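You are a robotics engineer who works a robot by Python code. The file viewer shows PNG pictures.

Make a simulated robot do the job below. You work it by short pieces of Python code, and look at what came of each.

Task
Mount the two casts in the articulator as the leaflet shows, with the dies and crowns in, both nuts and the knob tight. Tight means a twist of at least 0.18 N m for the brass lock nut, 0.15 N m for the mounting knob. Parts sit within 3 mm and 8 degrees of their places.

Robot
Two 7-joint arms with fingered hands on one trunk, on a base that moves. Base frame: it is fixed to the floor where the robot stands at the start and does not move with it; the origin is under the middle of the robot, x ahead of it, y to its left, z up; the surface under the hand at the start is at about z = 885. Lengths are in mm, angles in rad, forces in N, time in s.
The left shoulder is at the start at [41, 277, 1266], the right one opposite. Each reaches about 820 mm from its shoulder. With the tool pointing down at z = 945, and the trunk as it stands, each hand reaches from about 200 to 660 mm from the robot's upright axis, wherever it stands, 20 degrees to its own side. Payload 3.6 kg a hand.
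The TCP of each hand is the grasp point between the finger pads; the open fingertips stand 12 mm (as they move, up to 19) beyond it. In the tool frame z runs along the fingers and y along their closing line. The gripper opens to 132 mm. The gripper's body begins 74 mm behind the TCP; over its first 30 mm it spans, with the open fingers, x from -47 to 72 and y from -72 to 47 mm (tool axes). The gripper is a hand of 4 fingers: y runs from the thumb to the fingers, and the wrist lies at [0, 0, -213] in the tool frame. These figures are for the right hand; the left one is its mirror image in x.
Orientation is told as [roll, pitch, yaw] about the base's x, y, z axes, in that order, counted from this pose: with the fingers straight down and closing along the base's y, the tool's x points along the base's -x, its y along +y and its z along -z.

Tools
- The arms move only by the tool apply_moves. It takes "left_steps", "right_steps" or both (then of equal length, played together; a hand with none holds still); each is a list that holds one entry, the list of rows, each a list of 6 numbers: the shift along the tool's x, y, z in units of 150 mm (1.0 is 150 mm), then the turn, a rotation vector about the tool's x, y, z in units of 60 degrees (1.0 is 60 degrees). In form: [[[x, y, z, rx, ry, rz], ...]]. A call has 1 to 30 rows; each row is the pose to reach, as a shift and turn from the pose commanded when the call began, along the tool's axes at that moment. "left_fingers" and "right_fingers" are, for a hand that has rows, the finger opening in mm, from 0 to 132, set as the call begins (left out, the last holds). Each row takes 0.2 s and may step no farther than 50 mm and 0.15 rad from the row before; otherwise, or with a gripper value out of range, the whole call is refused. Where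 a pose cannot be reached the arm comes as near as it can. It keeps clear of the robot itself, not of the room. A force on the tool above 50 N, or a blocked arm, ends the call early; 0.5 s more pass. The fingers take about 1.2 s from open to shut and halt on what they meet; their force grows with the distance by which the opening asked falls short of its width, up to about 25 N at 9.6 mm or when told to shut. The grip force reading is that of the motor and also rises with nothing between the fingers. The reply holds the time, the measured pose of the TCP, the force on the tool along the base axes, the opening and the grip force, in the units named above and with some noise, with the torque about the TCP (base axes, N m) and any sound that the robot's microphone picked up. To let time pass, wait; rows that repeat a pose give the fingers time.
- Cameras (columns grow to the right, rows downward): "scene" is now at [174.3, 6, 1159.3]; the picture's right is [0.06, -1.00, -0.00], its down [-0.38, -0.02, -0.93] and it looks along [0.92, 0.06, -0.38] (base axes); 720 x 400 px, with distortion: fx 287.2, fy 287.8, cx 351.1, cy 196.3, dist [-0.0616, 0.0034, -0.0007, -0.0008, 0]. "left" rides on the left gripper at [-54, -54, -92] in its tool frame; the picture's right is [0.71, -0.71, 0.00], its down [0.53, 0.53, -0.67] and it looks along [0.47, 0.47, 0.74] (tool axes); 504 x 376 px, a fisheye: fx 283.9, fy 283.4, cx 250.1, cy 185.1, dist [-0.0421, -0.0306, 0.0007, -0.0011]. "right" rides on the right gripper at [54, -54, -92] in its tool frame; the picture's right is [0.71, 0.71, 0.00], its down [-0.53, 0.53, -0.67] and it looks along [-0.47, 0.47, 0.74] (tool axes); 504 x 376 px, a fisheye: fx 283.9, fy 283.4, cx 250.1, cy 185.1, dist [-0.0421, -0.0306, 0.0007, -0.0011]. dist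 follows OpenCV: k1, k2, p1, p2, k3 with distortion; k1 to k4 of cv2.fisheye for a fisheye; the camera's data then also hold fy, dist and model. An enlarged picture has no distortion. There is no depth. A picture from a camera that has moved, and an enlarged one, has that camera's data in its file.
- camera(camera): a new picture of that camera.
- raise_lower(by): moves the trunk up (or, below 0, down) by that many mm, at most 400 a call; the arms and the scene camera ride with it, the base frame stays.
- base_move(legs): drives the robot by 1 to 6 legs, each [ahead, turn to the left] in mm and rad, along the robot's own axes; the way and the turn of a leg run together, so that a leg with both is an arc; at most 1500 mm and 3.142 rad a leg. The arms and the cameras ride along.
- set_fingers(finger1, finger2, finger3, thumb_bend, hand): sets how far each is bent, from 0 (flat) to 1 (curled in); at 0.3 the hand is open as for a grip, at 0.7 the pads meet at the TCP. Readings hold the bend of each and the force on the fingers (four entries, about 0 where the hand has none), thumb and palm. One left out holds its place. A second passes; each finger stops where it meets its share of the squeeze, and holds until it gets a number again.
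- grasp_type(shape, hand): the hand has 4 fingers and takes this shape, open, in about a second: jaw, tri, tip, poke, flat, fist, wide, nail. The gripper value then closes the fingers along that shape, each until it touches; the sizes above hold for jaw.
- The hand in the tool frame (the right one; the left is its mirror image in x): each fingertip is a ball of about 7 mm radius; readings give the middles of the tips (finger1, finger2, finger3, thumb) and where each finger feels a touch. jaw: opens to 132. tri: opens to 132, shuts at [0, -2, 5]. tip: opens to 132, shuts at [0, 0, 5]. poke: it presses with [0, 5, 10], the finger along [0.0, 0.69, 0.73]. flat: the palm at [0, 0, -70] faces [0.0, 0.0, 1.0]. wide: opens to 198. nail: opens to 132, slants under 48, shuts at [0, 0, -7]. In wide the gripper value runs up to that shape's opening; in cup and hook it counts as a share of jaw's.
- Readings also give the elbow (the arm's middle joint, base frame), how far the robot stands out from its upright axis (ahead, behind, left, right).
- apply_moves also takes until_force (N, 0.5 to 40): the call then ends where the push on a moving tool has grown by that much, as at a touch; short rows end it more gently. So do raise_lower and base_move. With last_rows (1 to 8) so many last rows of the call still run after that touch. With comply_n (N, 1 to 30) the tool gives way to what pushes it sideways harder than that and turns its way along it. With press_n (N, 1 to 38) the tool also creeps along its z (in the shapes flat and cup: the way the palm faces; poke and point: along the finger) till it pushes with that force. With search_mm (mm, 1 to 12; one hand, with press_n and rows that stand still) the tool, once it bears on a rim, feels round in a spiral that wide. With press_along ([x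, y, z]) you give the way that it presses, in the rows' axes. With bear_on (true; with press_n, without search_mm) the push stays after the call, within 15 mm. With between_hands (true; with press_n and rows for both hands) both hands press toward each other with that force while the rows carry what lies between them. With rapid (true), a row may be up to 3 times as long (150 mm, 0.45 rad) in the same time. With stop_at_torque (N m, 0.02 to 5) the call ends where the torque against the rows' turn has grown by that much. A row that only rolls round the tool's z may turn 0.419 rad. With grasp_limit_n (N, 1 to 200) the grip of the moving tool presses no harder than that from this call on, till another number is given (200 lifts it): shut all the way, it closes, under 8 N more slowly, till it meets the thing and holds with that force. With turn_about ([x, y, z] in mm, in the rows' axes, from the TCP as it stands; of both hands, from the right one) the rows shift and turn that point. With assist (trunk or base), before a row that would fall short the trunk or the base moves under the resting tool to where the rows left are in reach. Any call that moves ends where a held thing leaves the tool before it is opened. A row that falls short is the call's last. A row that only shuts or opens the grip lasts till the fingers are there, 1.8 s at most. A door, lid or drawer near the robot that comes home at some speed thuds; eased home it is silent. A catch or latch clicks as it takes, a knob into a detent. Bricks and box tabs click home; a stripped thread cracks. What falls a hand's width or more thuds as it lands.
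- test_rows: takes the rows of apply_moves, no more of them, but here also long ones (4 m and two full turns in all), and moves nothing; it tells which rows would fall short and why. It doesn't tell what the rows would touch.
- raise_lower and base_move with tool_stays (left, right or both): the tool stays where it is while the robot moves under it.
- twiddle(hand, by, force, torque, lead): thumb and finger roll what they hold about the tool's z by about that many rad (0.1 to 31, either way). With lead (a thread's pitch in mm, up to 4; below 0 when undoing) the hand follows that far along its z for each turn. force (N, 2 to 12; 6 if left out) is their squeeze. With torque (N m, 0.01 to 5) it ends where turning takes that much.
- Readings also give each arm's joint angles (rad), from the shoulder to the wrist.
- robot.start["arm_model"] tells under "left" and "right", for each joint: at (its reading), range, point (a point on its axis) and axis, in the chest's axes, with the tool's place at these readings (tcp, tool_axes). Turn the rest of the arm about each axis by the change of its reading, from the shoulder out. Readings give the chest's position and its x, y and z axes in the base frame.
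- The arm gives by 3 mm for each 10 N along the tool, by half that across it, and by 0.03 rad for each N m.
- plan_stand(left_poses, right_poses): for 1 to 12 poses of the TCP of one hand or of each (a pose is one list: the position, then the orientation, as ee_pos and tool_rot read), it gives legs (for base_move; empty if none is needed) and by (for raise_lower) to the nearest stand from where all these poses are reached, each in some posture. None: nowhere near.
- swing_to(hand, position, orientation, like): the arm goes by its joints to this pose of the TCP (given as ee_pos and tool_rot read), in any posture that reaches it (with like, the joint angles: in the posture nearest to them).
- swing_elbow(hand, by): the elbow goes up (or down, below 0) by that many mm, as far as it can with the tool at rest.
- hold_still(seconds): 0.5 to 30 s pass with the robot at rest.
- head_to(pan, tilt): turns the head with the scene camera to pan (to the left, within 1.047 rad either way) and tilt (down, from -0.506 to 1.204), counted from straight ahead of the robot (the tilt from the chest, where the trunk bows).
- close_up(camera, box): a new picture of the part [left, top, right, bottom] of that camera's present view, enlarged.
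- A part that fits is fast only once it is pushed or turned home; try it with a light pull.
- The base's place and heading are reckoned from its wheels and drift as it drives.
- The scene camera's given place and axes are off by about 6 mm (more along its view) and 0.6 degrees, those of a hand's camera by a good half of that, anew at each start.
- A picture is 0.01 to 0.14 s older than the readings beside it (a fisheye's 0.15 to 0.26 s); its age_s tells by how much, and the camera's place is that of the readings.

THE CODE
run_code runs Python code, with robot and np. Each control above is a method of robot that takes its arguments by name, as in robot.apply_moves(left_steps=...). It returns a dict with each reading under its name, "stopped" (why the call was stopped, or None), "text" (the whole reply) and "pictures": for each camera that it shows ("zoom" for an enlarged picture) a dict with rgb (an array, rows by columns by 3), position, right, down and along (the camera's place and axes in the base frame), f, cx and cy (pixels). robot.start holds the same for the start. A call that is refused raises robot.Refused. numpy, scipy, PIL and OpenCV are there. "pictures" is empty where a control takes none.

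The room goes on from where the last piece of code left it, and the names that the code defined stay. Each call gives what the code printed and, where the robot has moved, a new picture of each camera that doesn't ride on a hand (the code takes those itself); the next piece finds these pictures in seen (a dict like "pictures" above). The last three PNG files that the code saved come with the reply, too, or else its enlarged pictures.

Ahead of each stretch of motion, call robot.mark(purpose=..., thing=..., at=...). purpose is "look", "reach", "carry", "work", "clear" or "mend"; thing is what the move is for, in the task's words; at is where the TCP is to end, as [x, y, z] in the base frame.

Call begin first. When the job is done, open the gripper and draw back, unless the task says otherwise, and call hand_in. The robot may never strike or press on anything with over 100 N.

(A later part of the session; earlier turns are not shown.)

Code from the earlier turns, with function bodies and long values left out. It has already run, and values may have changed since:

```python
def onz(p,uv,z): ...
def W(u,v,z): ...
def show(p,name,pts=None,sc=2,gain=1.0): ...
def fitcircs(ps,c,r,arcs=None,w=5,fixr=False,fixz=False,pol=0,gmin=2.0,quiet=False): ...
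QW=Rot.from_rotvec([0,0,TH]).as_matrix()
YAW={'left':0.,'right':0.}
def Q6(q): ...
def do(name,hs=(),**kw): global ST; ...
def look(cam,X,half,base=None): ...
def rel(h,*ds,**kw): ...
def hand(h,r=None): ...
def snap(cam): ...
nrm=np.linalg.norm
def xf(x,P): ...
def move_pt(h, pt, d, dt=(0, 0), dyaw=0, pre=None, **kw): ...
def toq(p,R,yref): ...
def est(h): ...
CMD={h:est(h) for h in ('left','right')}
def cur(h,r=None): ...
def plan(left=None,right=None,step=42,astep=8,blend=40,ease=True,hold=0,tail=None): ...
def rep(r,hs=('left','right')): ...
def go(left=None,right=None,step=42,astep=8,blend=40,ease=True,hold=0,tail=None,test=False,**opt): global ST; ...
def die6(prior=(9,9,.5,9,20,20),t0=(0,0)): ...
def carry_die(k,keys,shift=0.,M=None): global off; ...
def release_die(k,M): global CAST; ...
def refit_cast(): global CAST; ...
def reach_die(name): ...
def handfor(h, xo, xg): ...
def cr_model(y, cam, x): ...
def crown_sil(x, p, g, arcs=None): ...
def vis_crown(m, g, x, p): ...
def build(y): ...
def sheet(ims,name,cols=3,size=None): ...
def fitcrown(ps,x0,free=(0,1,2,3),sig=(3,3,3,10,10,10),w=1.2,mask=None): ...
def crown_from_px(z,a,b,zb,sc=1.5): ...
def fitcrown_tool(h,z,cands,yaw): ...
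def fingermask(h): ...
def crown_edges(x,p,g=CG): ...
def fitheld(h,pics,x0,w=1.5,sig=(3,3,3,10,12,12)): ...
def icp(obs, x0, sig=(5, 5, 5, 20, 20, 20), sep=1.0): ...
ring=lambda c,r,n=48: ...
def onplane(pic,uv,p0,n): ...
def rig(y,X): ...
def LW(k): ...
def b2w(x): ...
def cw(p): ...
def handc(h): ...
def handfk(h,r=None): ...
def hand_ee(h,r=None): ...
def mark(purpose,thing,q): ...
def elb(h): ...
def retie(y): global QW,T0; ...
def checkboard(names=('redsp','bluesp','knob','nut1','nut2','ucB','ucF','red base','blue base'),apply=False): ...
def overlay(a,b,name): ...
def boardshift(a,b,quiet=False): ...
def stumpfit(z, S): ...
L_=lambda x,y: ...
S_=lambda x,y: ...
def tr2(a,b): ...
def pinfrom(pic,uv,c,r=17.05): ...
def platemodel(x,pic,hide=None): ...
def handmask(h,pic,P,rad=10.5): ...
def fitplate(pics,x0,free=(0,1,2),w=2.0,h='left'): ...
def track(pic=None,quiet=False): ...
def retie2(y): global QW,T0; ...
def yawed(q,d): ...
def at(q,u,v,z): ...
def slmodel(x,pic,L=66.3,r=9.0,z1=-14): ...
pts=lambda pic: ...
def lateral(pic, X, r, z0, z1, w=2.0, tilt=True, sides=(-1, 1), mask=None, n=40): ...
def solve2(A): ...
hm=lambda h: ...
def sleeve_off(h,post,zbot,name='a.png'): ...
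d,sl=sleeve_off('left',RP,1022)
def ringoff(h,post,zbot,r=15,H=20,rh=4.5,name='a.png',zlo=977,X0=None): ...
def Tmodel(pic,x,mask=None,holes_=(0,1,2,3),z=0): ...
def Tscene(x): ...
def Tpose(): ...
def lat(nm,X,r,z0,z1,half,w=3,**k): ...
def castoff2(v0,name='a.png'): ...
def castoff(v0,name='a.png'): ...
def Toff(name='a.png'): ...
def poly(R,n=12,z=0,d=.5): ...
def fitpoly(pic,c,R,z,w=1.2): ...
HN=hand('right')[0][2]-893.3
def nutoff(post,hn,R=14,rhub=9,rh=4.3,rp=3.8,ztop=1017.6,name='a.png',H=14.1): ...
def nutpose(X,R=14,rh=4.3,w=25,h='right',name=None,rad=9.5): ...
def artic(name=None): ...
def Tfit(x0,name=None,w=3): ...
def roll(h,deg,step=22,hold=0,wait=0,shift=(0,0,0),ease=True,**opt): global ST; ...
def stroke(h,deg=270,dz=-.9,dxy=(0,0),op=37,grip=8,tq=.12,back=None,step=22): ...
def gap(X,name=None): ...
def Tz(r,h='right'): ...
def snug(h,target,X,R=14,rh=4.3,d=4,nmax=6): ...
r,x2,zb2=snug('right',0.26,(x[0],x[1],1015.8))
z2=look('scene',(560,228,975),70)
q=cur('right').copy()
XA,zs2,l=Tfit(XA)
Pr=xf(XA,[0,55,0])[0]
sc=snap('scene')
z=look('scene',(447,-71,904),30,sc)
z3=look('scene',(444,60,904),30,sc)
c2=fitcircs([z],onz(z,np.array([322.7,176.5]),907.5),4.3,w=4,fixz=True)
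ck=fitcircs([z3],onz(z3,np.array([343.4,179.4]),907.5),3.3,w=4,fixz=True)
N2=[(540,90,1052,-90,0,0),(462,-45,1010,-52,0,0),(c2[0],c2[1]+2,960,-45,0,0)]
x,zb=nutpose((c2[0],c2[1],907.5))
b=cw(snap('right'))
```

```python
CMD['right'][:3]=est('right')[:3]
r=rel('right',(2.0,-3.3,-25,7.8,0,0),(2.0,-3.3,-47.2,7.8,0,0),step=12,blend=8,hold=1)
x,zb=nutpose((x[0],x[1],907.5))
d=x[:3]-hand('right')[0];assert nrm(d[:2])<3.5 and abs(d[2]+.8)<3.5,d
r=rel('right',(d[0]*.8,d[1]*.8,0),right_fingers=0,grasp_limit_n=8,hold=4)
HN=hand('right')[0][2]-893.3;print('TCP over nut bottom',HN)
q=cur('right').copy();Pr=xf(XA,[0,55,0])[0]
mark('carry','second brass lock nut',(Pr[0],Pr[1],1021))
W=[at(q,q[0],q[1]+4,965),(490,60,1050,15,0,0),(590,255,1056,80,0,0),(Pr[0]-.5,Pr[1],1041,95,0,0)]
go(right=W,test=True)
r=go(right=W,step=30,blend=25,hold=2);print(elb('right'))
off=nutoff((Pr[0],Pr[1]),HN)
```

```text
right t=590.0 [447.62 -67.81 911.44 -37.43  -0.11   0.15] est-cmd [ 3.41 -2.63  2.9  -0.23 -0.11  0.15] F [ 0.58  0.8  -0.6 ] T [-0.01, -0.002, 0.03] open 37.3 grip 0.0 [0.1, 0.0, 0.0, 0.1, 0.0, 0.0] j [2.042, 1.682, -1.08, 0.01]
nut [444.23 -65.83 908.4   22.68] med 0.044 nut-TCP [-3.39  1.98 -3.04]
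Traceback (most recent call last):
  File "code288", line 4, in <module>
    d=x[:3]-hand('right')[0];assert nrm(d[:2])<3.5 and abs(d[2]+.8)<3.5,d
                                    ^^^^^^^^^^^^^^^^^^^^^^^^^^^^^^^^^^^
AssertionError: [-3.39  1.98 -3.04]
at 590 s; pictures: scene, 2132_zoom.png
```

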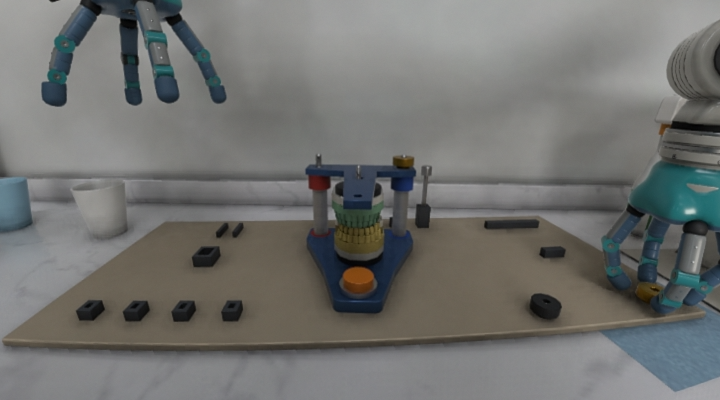

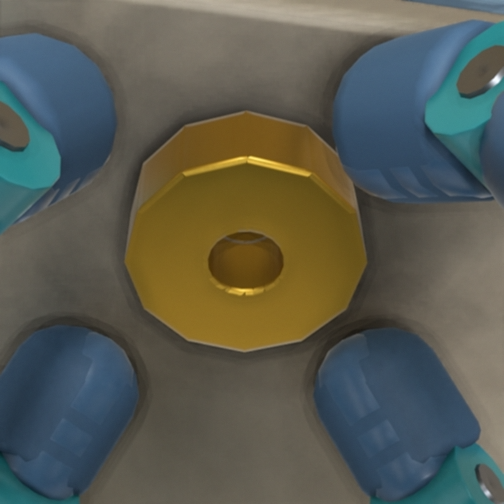

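```python
CMD['right'][:3]=est('right')[:3]
r=rel('right',(-3.2,2.0,-2.3),step=3,hold=1)
r=rel('right',(0,0,0),right_fingers=0,grasp_limit_n=8,hold=4)
HN=hand('right')[0][2]-894.0;print('TCP over nut bottom',HN)
q=cur('right').copy();Pr=xf(XA,[0,55,0])[0]
mark('carry','second brass lock nut',(Pr[0],Pr[1],1021))
W=[at(q,q[0],q[1]+4,965),(490,60,1050,15,0,0),(590,255,1056,80,0,0),(Pr[0]-1,Pr[1]-.5,1041,95,0,0)]
go(right=W,test=True)
r=go(right=W,step=30,blend=25,hold=3);print(elb('right'))
off=nutoff((Pr[0],Pr[1]),HN)
```

```text
right t=590.7 [443.82 -65.47 908.42 -37.37  -0.11   0.15] est-cmd [-0.6   0.34 -0.72 -0.17 -0.11  0.15] F [-0.2  -0.64 -0.7 ] T [0.021, -0.007, -0.01] open 37.3 grip 0.2 [0.1, 0.0, 0.1, 0.0, 0.0, 0.1] j [2.058, 1.669, -1.075, 0.028]
  > right_mean force: [-0.01, 0.19, 0.07]
  > right_touch: [[12.9, -0.6, 5.8], [-0.2, 12.4, 5.6], [-13.4, -0.2, 5.4], [0.1, -12.4, 5.4]]
right t=592.7 [444.13 -65.63 908.43 -37.41  -0.11   0.14] est-cmd [-0.29  0.18 -0.71 -0.21 -0.11  0.14] F [-0.21  0.07 -0.3 ] T [0.008, 0.011, -0.02] open 20.6 grip 8.0 [7.0, 8.4, 7.4, 0.1, 8.5, 0.1] j [2.056, 1.669, -1.075, 0.028]
TCP over nut bottom 14.430657428387349
rows 19 right hand would fall short: row 19 (row 19: the arm would meet the robot's body; short by 6.0 mm and 0.035 rad; the last pose is in reach with the trunk moved by 50.0 mm; with assist the robot looks for a place from which the rows are in reach)
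  > right_touch: [[13.4, 0.2, 5.5], [0.2, 12.8, 5.5], [-12.9, -1.2, 5.4], [0.3, -13.1, 5.0]]
  > right hand out of reach, approached as far as the arm can: row 20 (row 20: the arm would meet the robot's body; short by 4.0 mm and 0.035 rad)
right t=597.2 [ 605.48  277.47 1043.86   92.64   -0.07   -0.14] est-cmd [-2.98 -1.57  2.86 -2.36 -0.07 -0.14] F [-0.78  0.49 -0.5 ] T [0.002, -0.01, 0.01] open 20.5 grip 7.9 [6.7, 7.9, 7.4, 0.1, 8.3, 0.0] j [0.546, 1.871, -1.621, -2.405]
[ 381.44   93.18 1235.7 ]
nut-post [-3.88 -2.4 ] nut [605.91 276.83] post [609.79 279.23] | hand-cam [ 605.07  277.61 1043.57   -1.89] med 0.039
at 597 s; pictures: scene, a.png
```

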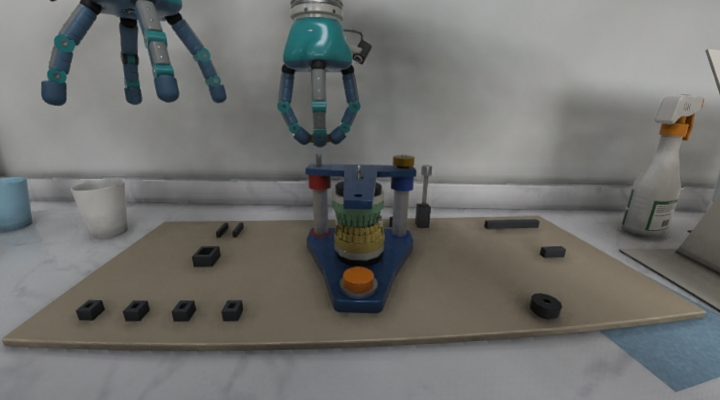

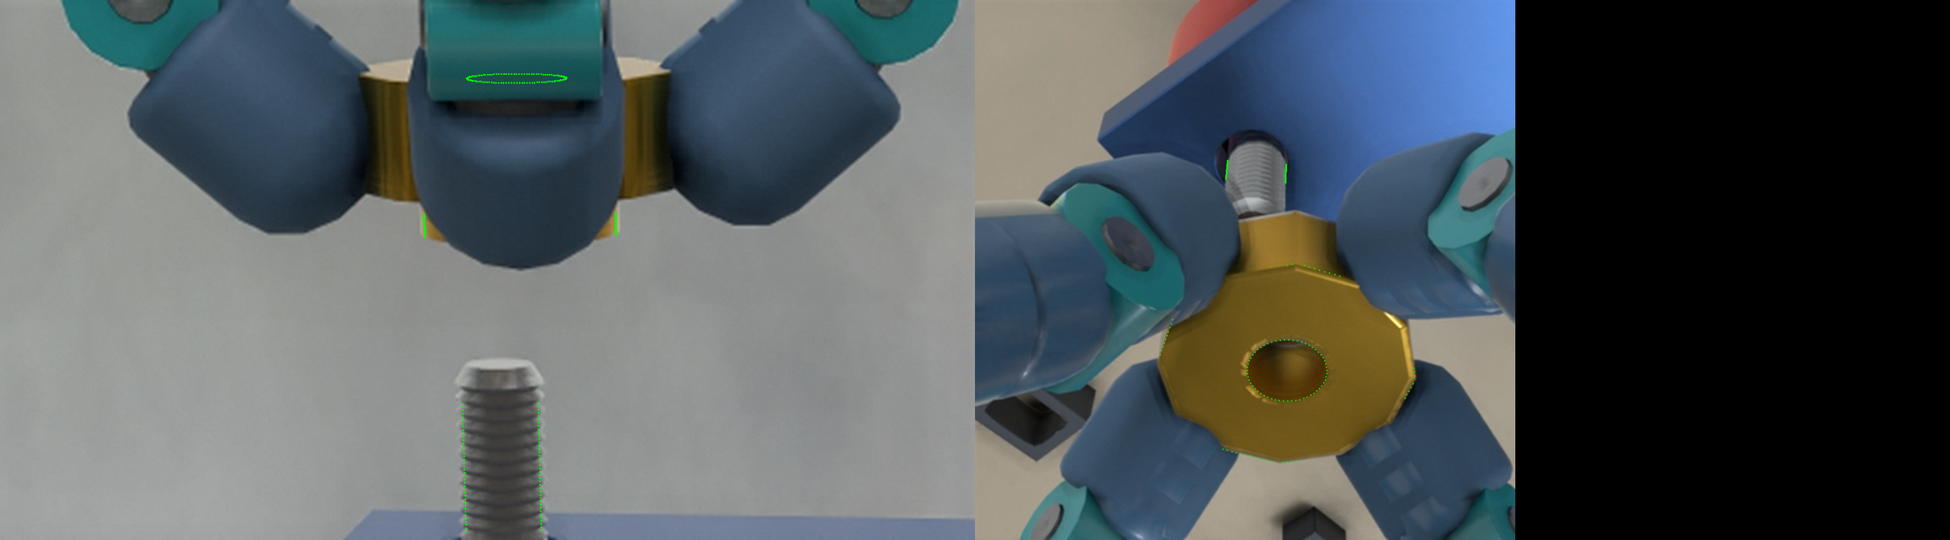

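```python
g=(608.9,279.6,1037.5,92,1.3,-2.0)
go(right=[g,at(g,608.9,279.6,1019)],test=True)
r=go(right=[g],step=3,hold=2)
def nutoff2(post,hn,Po2=None,**k):
    return nutoff(post,hn,**k)
off=nutoff((609.8,279.2),HN)
```

```text
rows 1 every row is in reach
  > right_mean force: [0.02, 0.06, -0.24]
  > right_touch: [[12.8, -0.1, 5.2], [-0.1, 13.3, 6.0], [-13.1, 0.0, 5.9], [-0.4, -12.9, 5.6]]
right t=598.1 [ 607.06  277.23 1040.88   89.8     1.04   -2.04] est-cmd [-1.84 -2.37  3.38 -2.2  -0.26 -0.04] F [-0.57  0.42 -0.4 ] T [-0.018, -0.013, -0.01] open 20.5 grip 8.4 [6.7, 7.8, 7.4, 0.0, 8.3, 0.1] j [0.663, 1.913, -1.545, -2.304]
nut-post [-2.64 -1.16] nut [606.32 277.85] post [608.95 279.01] | hand-cam [ 606.38  277.78 1040.     -2.02] med 0.05
at 598 s; pictures: scene, a.png
```

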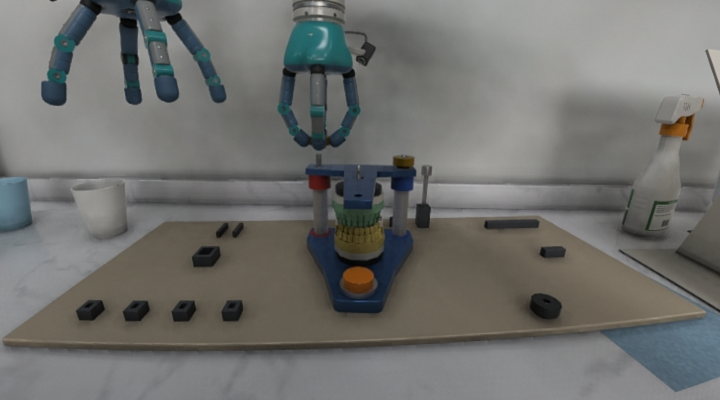

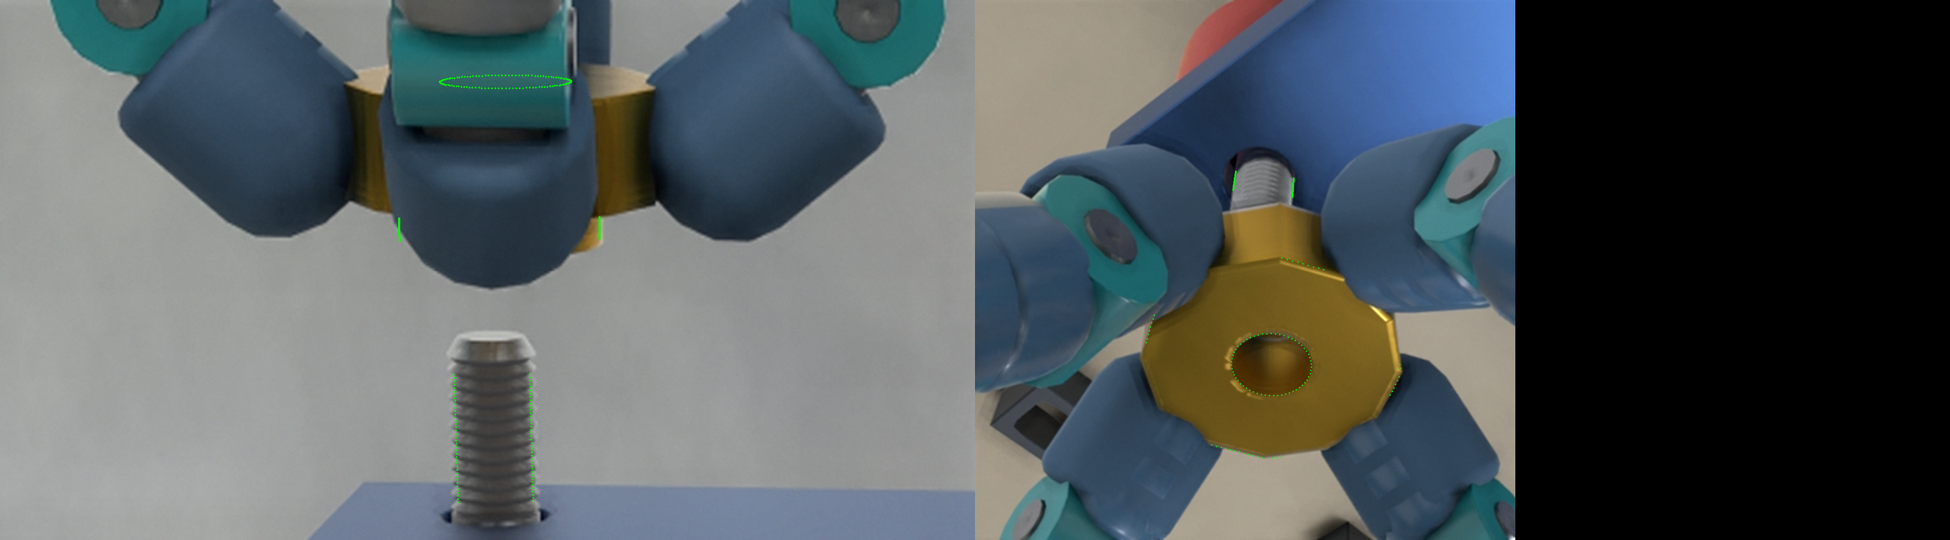

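```python
CMD['right']=est('right');YAW['right']=CMD['right'][3]
c=cur('right');go(right=[c+Q6((2.3,1.2,-5.5,0,0,0)),c+Q6((2.3,1.2,-21,0,0,0))],step=6,test=True)
r=rel('right',(2.3,1.2,-5.5),step=3,hold=2)
x,zb=nutpose(hand('right')[0]+[-.6,.5,-.8]);zs=look('scene',(609,279,1020),24);zl=look('left',(609,279,1020),26)
b1=lateral(zs,(609.3,279.1,1010),3.8,1003,1013,tilt=False,w=2);b2=lateral(zl,(610.5,279.1,1010),3.8,1003,1009,tilt=False,w=2.5)
sheet([show(zs,None,sc=2,gain=1.4),show(zb,None,sc=2,gain=1.2),show(zl,None,sc=2,gain=1.2)],'a.png',cols=3,size=640)
```

```text
rows 5 every row is in reach
  > right_mean force: [-0.49, -0.12, -0.53]
  > right_touch: [[12.9, -0.1, 5.1], [0.4, 13.0, 5.8], [-12.5, -0.7, 5.4], [-0.3, -13.1, 5.2]]
right t=599.4 [ 608.91  278.71 1034.82   89.76    1.13   -1.94] est-cmd [-0.44  0.28 -0.55 -0.04  0.09  0.1 ] F [-0.32 -0.56 -0.4 ] T [-0.008, -0.011, -0.02] open 20.5 grip 8.4 [6.7, 7.9, 7.4, 0.0, 8.3, 0.1] j [0.632, 1.908, -1.541, -2.318]
nut [ 608.39  279.09 1034.24   29.59] med 0.045 nut-TCP [-0.53  0.38 -0.58]
  fit [ 0.04  0.   -0.42] med 0.076 n 83
  fit [-1.58  0.   -0.52] med 0.029 n 65
at 599 s; pictures: scene, a.png
```

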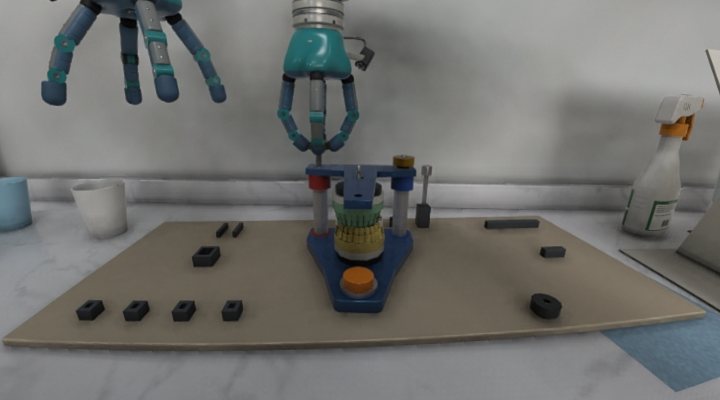

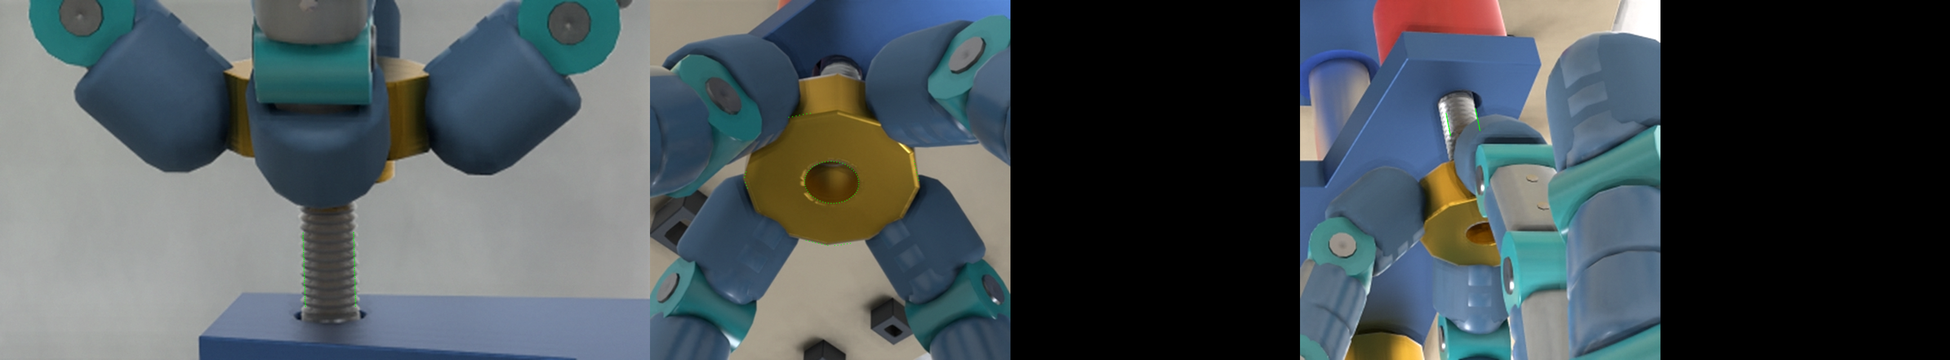

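```python
r=rel('right',(0.4,-0.1,-1),step=1,tail=[1,1,1,1.5,1.5,1.5,1.5,1.5,1.5,1,1,1,1],until_force=3)
print('nut bottom',hand('right')[0][2]-HN)
x,zb=nutpose(hand('right')[0]+[-.3,.3,-.6]);zs=look('scene',(609,279,1015),24)
sheet([show(zs,None,sc=2,gain=1.4),show(zb,None,sc=2,gain=1.2)],'a.png',cols=2,size=800)
```

```text
STOPPED: stopped in row 6 (right hand): the force on the tool changed by as much as was asked; the commanded pose now lies on the row's line, as far along as the tool got
  > right_touch: [[12.2, -0.2, 5.0], [0.5, 13.2, 6.4], [-13.1, 0.1, 4.6], [-0.1, -13.3, 5.5]]
right t=601.2 [ 609.36  278.03 1031.95   89.88    1.19   -1.95] est-cmd [-0.39 -0.3  13.57  0.08  0.14  0.09] F [ 0.21 -0.07  0.6 ] T [0.028, 0.014, 0.0] open 19.5 grip 8.2 [7.3, 8.3, 7.9, 0.1, 8.3, 0.0] j [0.639, 1.901, -1.538, -2.316]
nut bottom 1017.5217158072799
nut [ 609.32  277.99 1031.85   26.11] med 0.026 nut-TCP [-0.05 -0.04 -0.1 ]
at 601 s; pictures: scene, a.png
```

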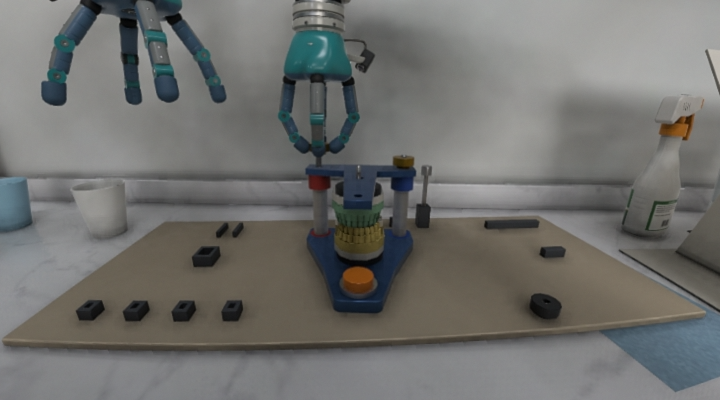

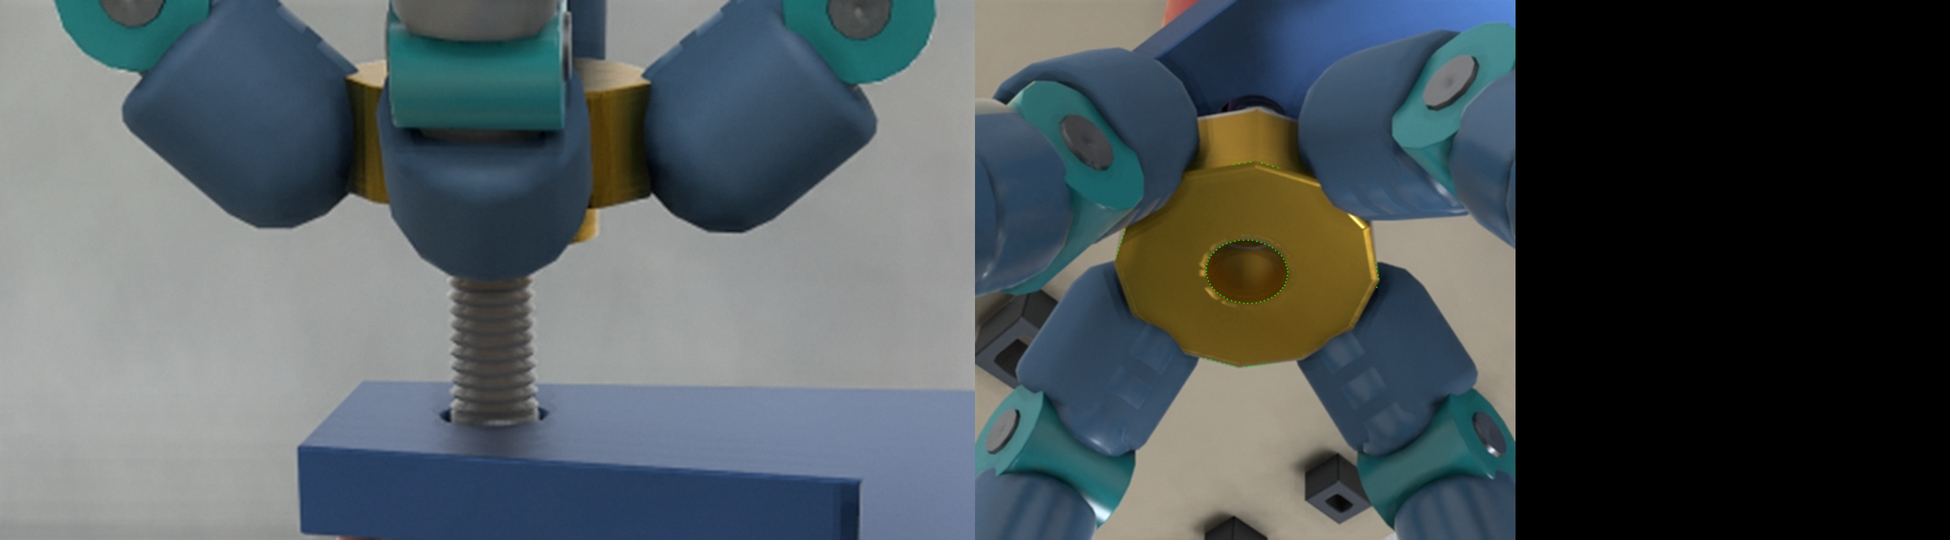

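```python
r=rel('right',(-0.3,0.9,0.5),step=1,hold=1)
zs0=look('scene',(609,279,1015),24)
r=rel('right',(0,0,-1),step=1,tail=[1,1,1.5,1.5,1.5,1.5,1.5,1,1,1,1],until_force=3)
print('nut bottom',hand('right')[0][2]-HN)
x,zb=nutpose(hand('right')[0]+[-.3,.3,-.6]);zs=look('scene',(609,279,1015),24)
sheet([show(zs0,None,sc=2,gain=1.4),show(zs,None,sc=2,gain=1.4),show(zb,None,sc=2,gain=1.2)],'a.png',cols=2,size=800)
```

```text
> right_touch: [[13.1, 0.2, 5.2], [-0.1, 13.1, 6.3], [-12.5, -0.1, 4.9], [0.3, -13.2, 6.3]]
right t=601.9 [ 609.37  280.41 1032.62   89.89    1.14   -1.95] est-cmd [ 0.31  1.48  0.16  0.   -0.05 -0.  ] F [ 0.03 -0.2  -1.  ] T [0.046, 0.027, -0.01] open 19.5 grip 8.0 [7.1, 8.3, 8.0, 0.0, 8.1, 0.0] j [0.618, 1.901, -1.541, -2.323]
STOPPED: stopped in row 13 (right hand): the force on the tool changed by as much as was asked; the commanded pose now lies on the row's line, as far along as the tool got
  > right_touch: [[12.9, -0.3, 5.1], [-0.4, 12.9, 6.4], [-13.2, 0.5, 4.5], [0.4, -13.3, 4.8]]
right t=605.2 [ 609.04  279.23 1020.29   89.83    1.11   -1.89] est-cmd [-0.02  0.3   2.34 -0.05 -0.07  0.06] F [-1.35  0.2   0.2 ] T [-0.024, 0.027, 0.02] open 19.9 grip 7.9 [7.0, 8.1, 8.0, 0.1, 8.1, 0.0] j [0.654, 1.885, -1.522, -2.304]
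nut bottom 1005.8599476199511
nut [ 608.93  278.97 1020.56   27.43] med 0.025 nut-TCP [-0.11 -0.26  0.27]
at 606 s; pictures: scene, a.png
```

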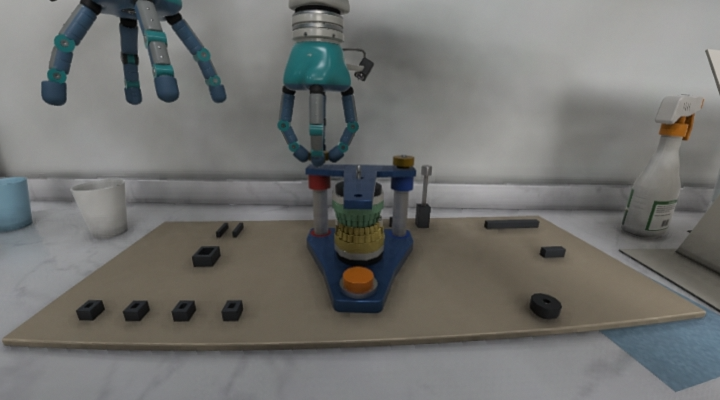

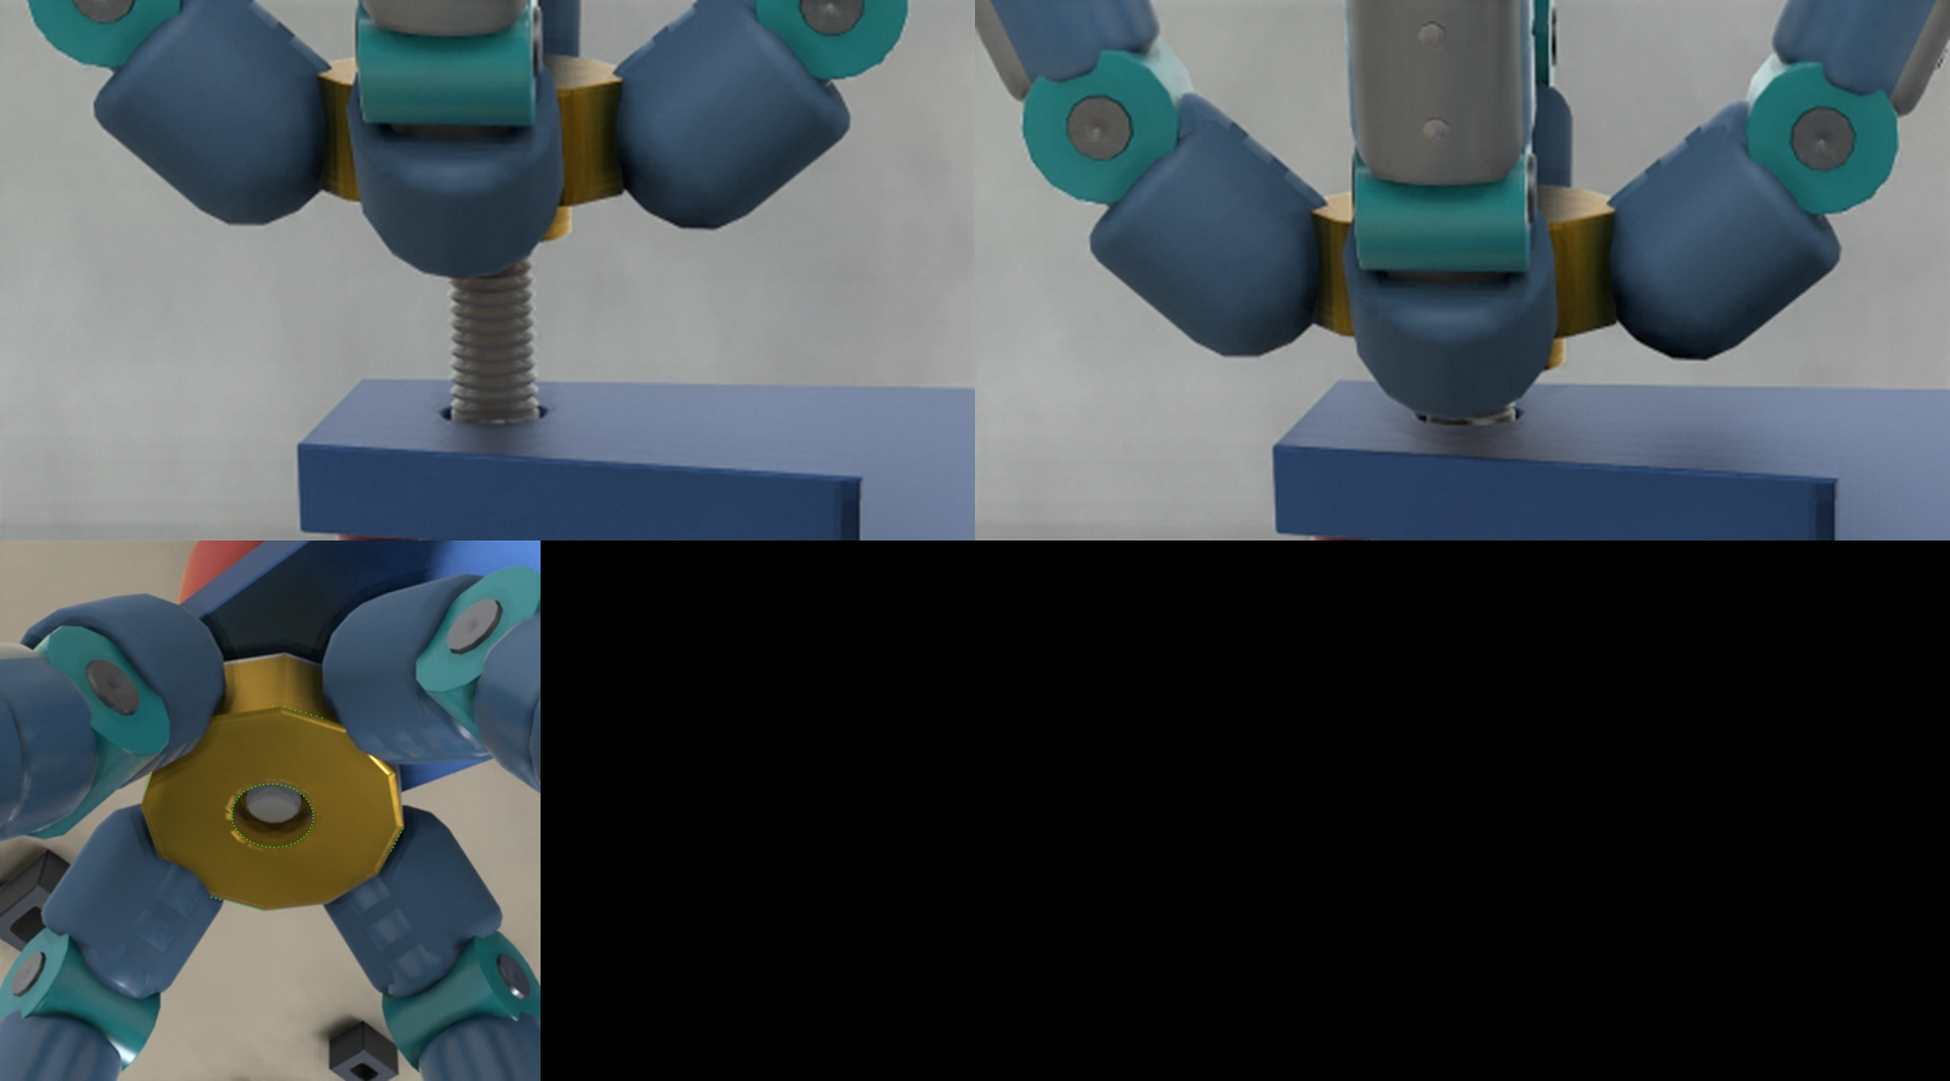

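```python
mark('clear','second brass lock nut',(608,279,1052))
r=rel('right',(0,0,0.5),right_fingers=37,hold=2)
q=cur('right').copy()
r=go(right=[at(q,q[0]-.5,q[1],1050)],step=20)
mark('reach','second brass lock nut',(609,279,1020))
Lw=[(590,330,1075,143,0,0),(609,279.2,1048,147.4,0,0)]
Rw=[(520,170,1056,90.7,0,0),(445,68,1010,90.7,0,0),(442,62.6,955,90.7,0,0)]
go(left=Lw,right=Rw,test=True)
r=go(left=Lw,right=Rw,step=30,blend=30,left_fingers=38,hold=3);print(elb('left'),elb('right'))
x,zb=nutpose((609,279.1,1020.5),h='left');zs=look('scene',(609,279,1015),24)
sheet([show(zs,None,sc=2,gain=1.4),show(zb,None,sc=2,gain=1.2)],'a.png',cols=2,size=800)
```

```text
> right_mean force: [0.13, -0.04, 0.4]
right t=607.5 [ 609.47  279.26 1020.8    89.77    1.19   -2.03] est-cmd [ 0.42  0.04  0.01 -0.07  0.08 -0.14] F [-0.19 -0.74  0.2 ] T [0.007, 0.021, 0.0] open 36.5 grip 0.1 [0.1, 0.0, 0.0, 0.0, 0.1, 0.0] j [0.656, 1.885, -1.52, -2.302]
right t=608.4 [ 608.38  277.69 1050.24   89.82    1.19   -1.88] est-cmd [-0.16 -1.53  0.24 -0.01  0.07  0.01] F [-0.34  0.25  0.2 ] T [-0.007, -0.021, 0.0] open 36.5 grip 0.2 [0.1, 0.0, 0.1, 0.0, 0.0, 0.0] j [0.618, 1.892, -1.576, -2.323]
rows 9 every row is in reach
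  > left_mean force: [0.08, -0.08, -0.22]
  > right_mean force: [0.39, -0.14, 0.16]
left t=611.6 [ 609.42  277.09 1050.33  147.23   -0.4     0.07] est-cmd [ 0.42 -2.11  2.33 -0.17 -0.4   0.07] F [ 0.13 -0.18 -0.1 ] T [0.014, -0.028, 0.0] open 37.1 grip 0.1 [0.0, 0.0, 0.0, 0.0, 0.0, 0.0] j [0.986, -1.393, 1.649, 2.004]
right t=611.6 [443.47  63.1  954.81  90.61   0.    -0.42] est-cmd [ 1.47  0.5  -0.19 -0.09  0.   -0.42] F [ 0.02 -0.1   0.  ] T [-0.02, -0.003, 0.03] open 36.5 grip 0.2 [0.0, 0.0, 0.0, 0.0, 0.0, 0.0] j [2.068, 1.691, -1.288, -1.862]
[ 430.5   503.71 1237.4 ] [ 335.29 -194.33 1244.6 ]
nut [ 608.84  279.34 1020.68   26.54] med 0.035 nut-TCP [ -0.58   2.25 -29.65]
at 612 s; pictures: scene, a.png
```

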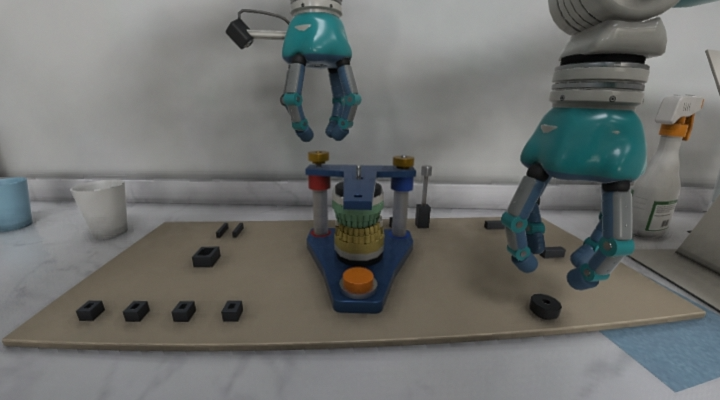

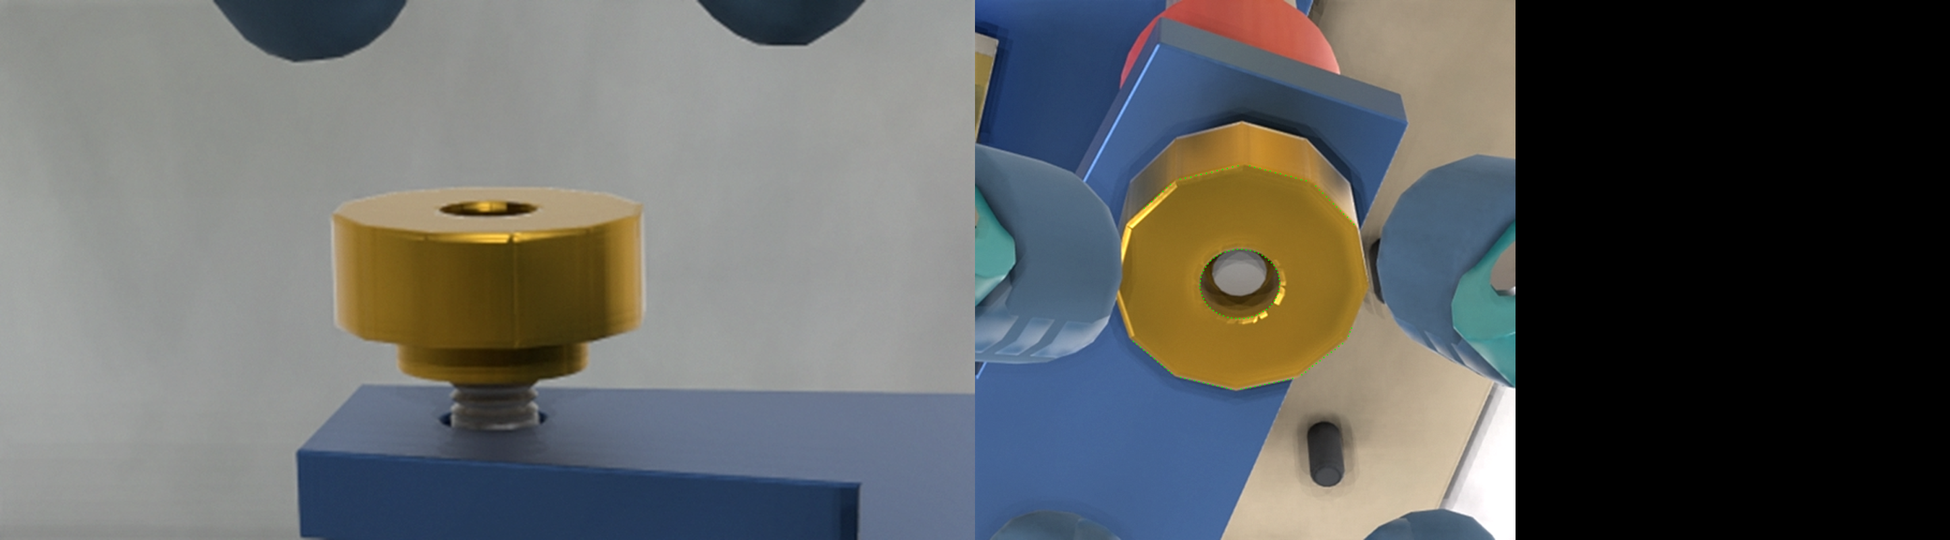

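```python
r=go(left=[(609,279.8,1020.0,176.5,0.1,0)],step=8,hold=2)
x,zb=nutpose((608.9,279.3,1020.5),h='left');d=x[:3]-hand('left')[0];print(d)
rows=[[0,0,0,0,0,t/60] for t in np.linspace(20,300,15)];print(robot.test_rows(left_steps=[rows])['text'].split('\n')[0])
if nrm(d[:2])<3:
    mark('work','second brass lock nut',(609,279.3,1016))
    r=roll('left',300,wait=5,shift=(d[0]*.8,d[1]*.8,d[2]*.8-.3),stop_at_torque=.12,grasp_limit_n=8,left_fingers=0,hold=1)
    x,zb=nutpose((608.9,279.3,1019.5),h='left')
zs=look('scene',(609,279,1012),24);print(elb('left'))
sheet([show(zs,None,sc=2,gain=1.4),show(zb,None,sc=2,gain=1.2)],'a.png',cols=2,size=800)
```

```text
> left_mean force: [0.15, 0.15, 0.09]
left t=613.3 [ 609.62  278.01 1021.45  176.46    0.02   -0.05] est-cmd [ 0.62 -1.79  1.45 -0.04 -0.08 -0.05] F [-0.08  0.49 -0.2 ] T [0.018, 0.013, 0.02] open 37.1 grip 0.0 [0.1, 0.0, 0.0, 0.0, 0.1, 0.0] j [1.014, -1.4, 1.593, 2.527]
nut [ 608.44  278.77 1019.85   26.48] med 0.029 nut-TCP [-1.18  0.77 -1.6 ]
[-1.18  0.77 -1.6 ]
every row is in reach
  > left_touch: [[-12.6, -0.4, 5.0], [0.4, 13.0, 5.1], [12.8, -0.5, 5.1], [0.7, -13.2, 5.6]]
left t=617.7 [ 608.53  280.12 1018.34 -123.75    0.02   -0.01] est-cmd [ 0.48 -0.29 -0.09 -0.25 -0.08 -0.01] F [2.23 2.57 0.2 ] T [0.046, 0.027, 0.02] open 21.7 grip 7.7 [7.0, 8.0, 7.0, 0.1, 7.7, 0.0] j [1.035, -1.508, 1.653, -2.695]
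nut [ 608.67  279.89 1019.81   25.66] med 0.031 nut-TCP [ 0.13 -0.23  1.47]
[ 435.38  513.98 1208.1 ]
at 618 s; pictures: scene, a.png
```

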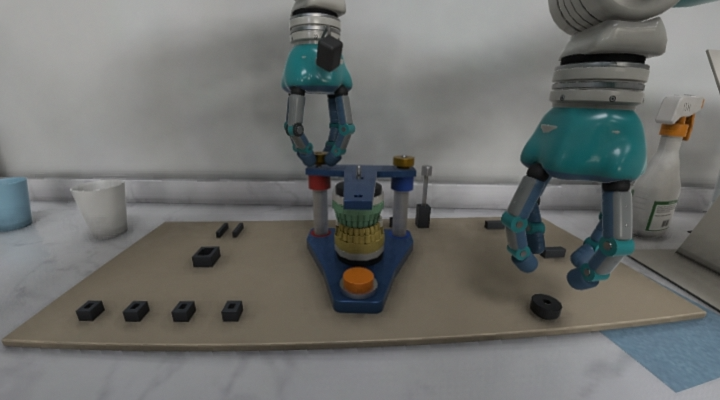

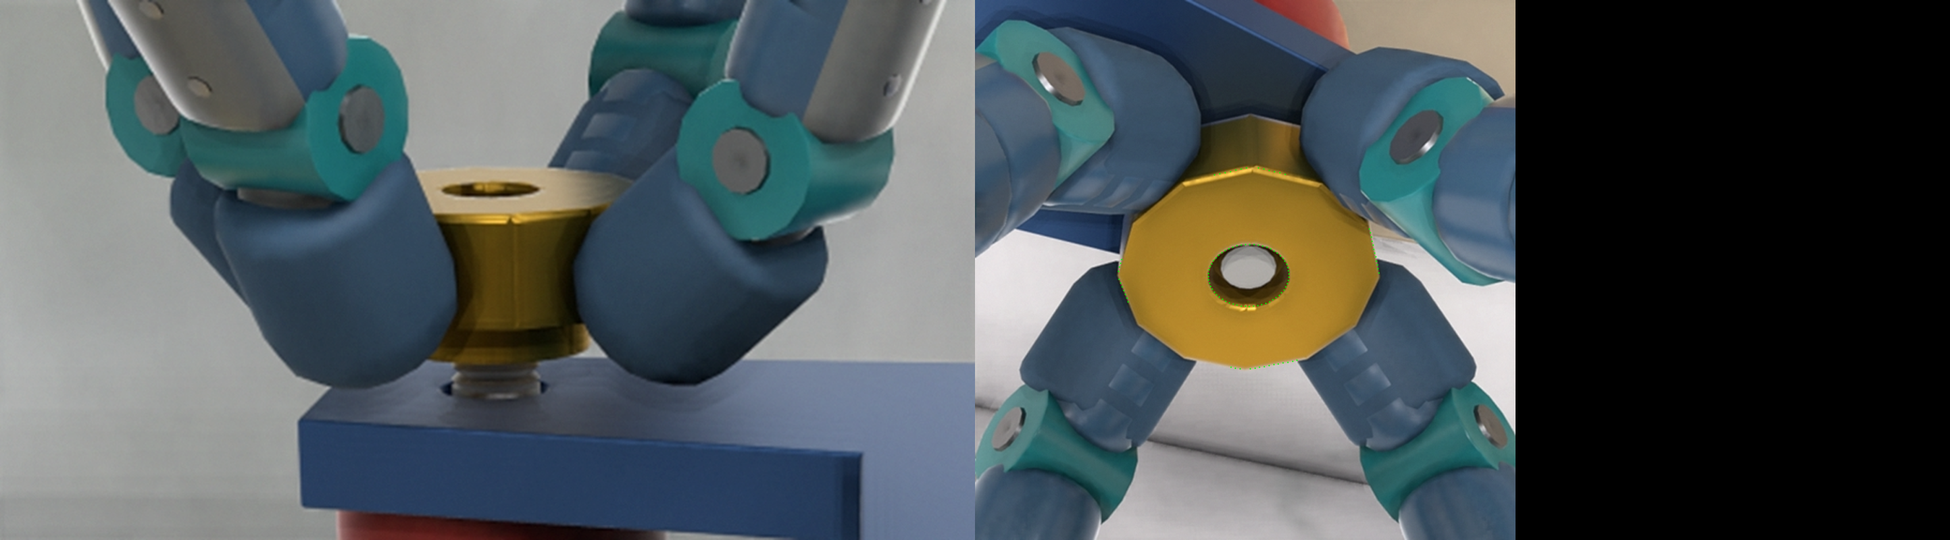

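```python
ims=[]
for dz,dxy in ((0.3,(0.5,0.2)),(-0.9,(0,0)),(-0.9,(0,0))):
    r=stroke('left',deg=300,dz=dz,dxy=dxy)
    ims.append(show(look('scene',(609,279,1008),20),None,sc=2,gain=1.4))
    F=QW.T@np.array(r['left_wrist_force'])
    if r.get('stopped') or nrm(F[:2])>4.5: break
x,zb=nutpose((608.9,279.5,1016.8),h='left');track()
sheet(ims+[show(zb,None,sc=2,gain=1.2)],'a.png',cols=2,size=800)
```

```text
left t=622.4 [ 608.95  279.32 1018.45  176.66    0.15   -0.09] est-cmd [ 0.4  -1.3  -0.28  0.16  0.05 -0.09] F [ 0.34 -0.25 -0.5 ] T [0.011, -0.008, 0.02] open 35.9 grip 0.1 [0.0, 0.1, 0.0, 0.0, 0.0, 0.0] j [1.033, -1.379, 1.581, 2.538]
  > left_touch: [[-13.9, 1.9, 5.4], [0.4, 14.2, 4.8], [13.4, 0.7, 4.3], [-0.8, -12.6, 4.8]]
left t=627.1 [ 607.98  279.76 1018.63 -123.67   -0.34   -0.2 ] est-cmd [-0.57 -0.85 -0.1  -0.17 -0.44 -0.2 ] F [-1.45  0.89  0.1 ] T [0.017, 0.023, 0.01] open 22.3 grip 7.9 [7.4, 7.9, 7.0, 0.0, 6.9, 0.0] j [1.045, -1.503, 1.651, -2.691]
left t=632.2 [ 608.43  279.83 1018.85  176.42   -0.19   -0.13] est-cmd [-0.13 -0.78  1.02 -0.08 -0.29 -0.13] F [-0.74 -0.42  1.1 ] T [-0.014, 0.028, -0.02] open 36.1 grip 0.0 [0.0, 0.0, 0.0, 0.1, 0.0, 0.1] j [1.04, -1.391, 1.585, 2.536]
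  > left_touch: [[-12.6, -0.1, 5.0], [0.0, 14.4, 5.1], [12.2, -0.2, 5.3], [0.1, -12.0, 5.4]]
left t=636.8 [ 607.68  279.3  1017.36 -123.49   -0.05    0.23] est-cmd [-0.87 -1.31 -0.46  0.01 -0.15  0.23] F [-2.02  0.6   0.6 ] T [-0.02, -0.003, 0.04] open 20.9 grip 8.0 [7.7, 6.8, 6.5, 0.1, 8.0, 0.0] j [1.028, -1.503, 1.658, -2.695]
left t=642.0 [ 607.23  278.82 1019.45  176.42   -0.07   -0.17] est-cmd [-1.32 -1.79  2.53 -0.08 -0.17 -0.17] F [ 0.24 -0.27 -0.6 ] T [0.008, 0.011, 0.0] open 35.0 grip 0.0 [0.0, 0.1, 0.1, 0.0, 0.1, 0.0] j [1.037, -1.395, 1.587, 2.539]
  > left_touch: [[-11.6, -1.4, 6.6], [-0.4, 12.7, 4.0], [13.1, 1.0, 5.9], [1.2, -12.8, 4.7]]
left t=647.1 [ 607.84  278.73 1017.2  -123.56   -0.08    0.28] est-cmd [-0.71 -1.88  0.27 -0.06 -0.18  0.28] F [ 0.22 -1.38 -0.4 ] T [0.006, -0.04, 0.01] open 21.2 grip 7.3 [7.6, 7.4, 6.7, 0.1, 7.9, 0.1] j [1.026, -1.503, 1.656, -2.697]
nut [ 608.34  279.56 1016.47   28.15] med 0.020 nut-TCP [ 0.5   0.83 -0.73]
board step [ 0.04 -0.07  0.05] 7 total [ 26.22 -11.8 ] 4.51 deg
at 648 s; pictures: scene, a.png
```

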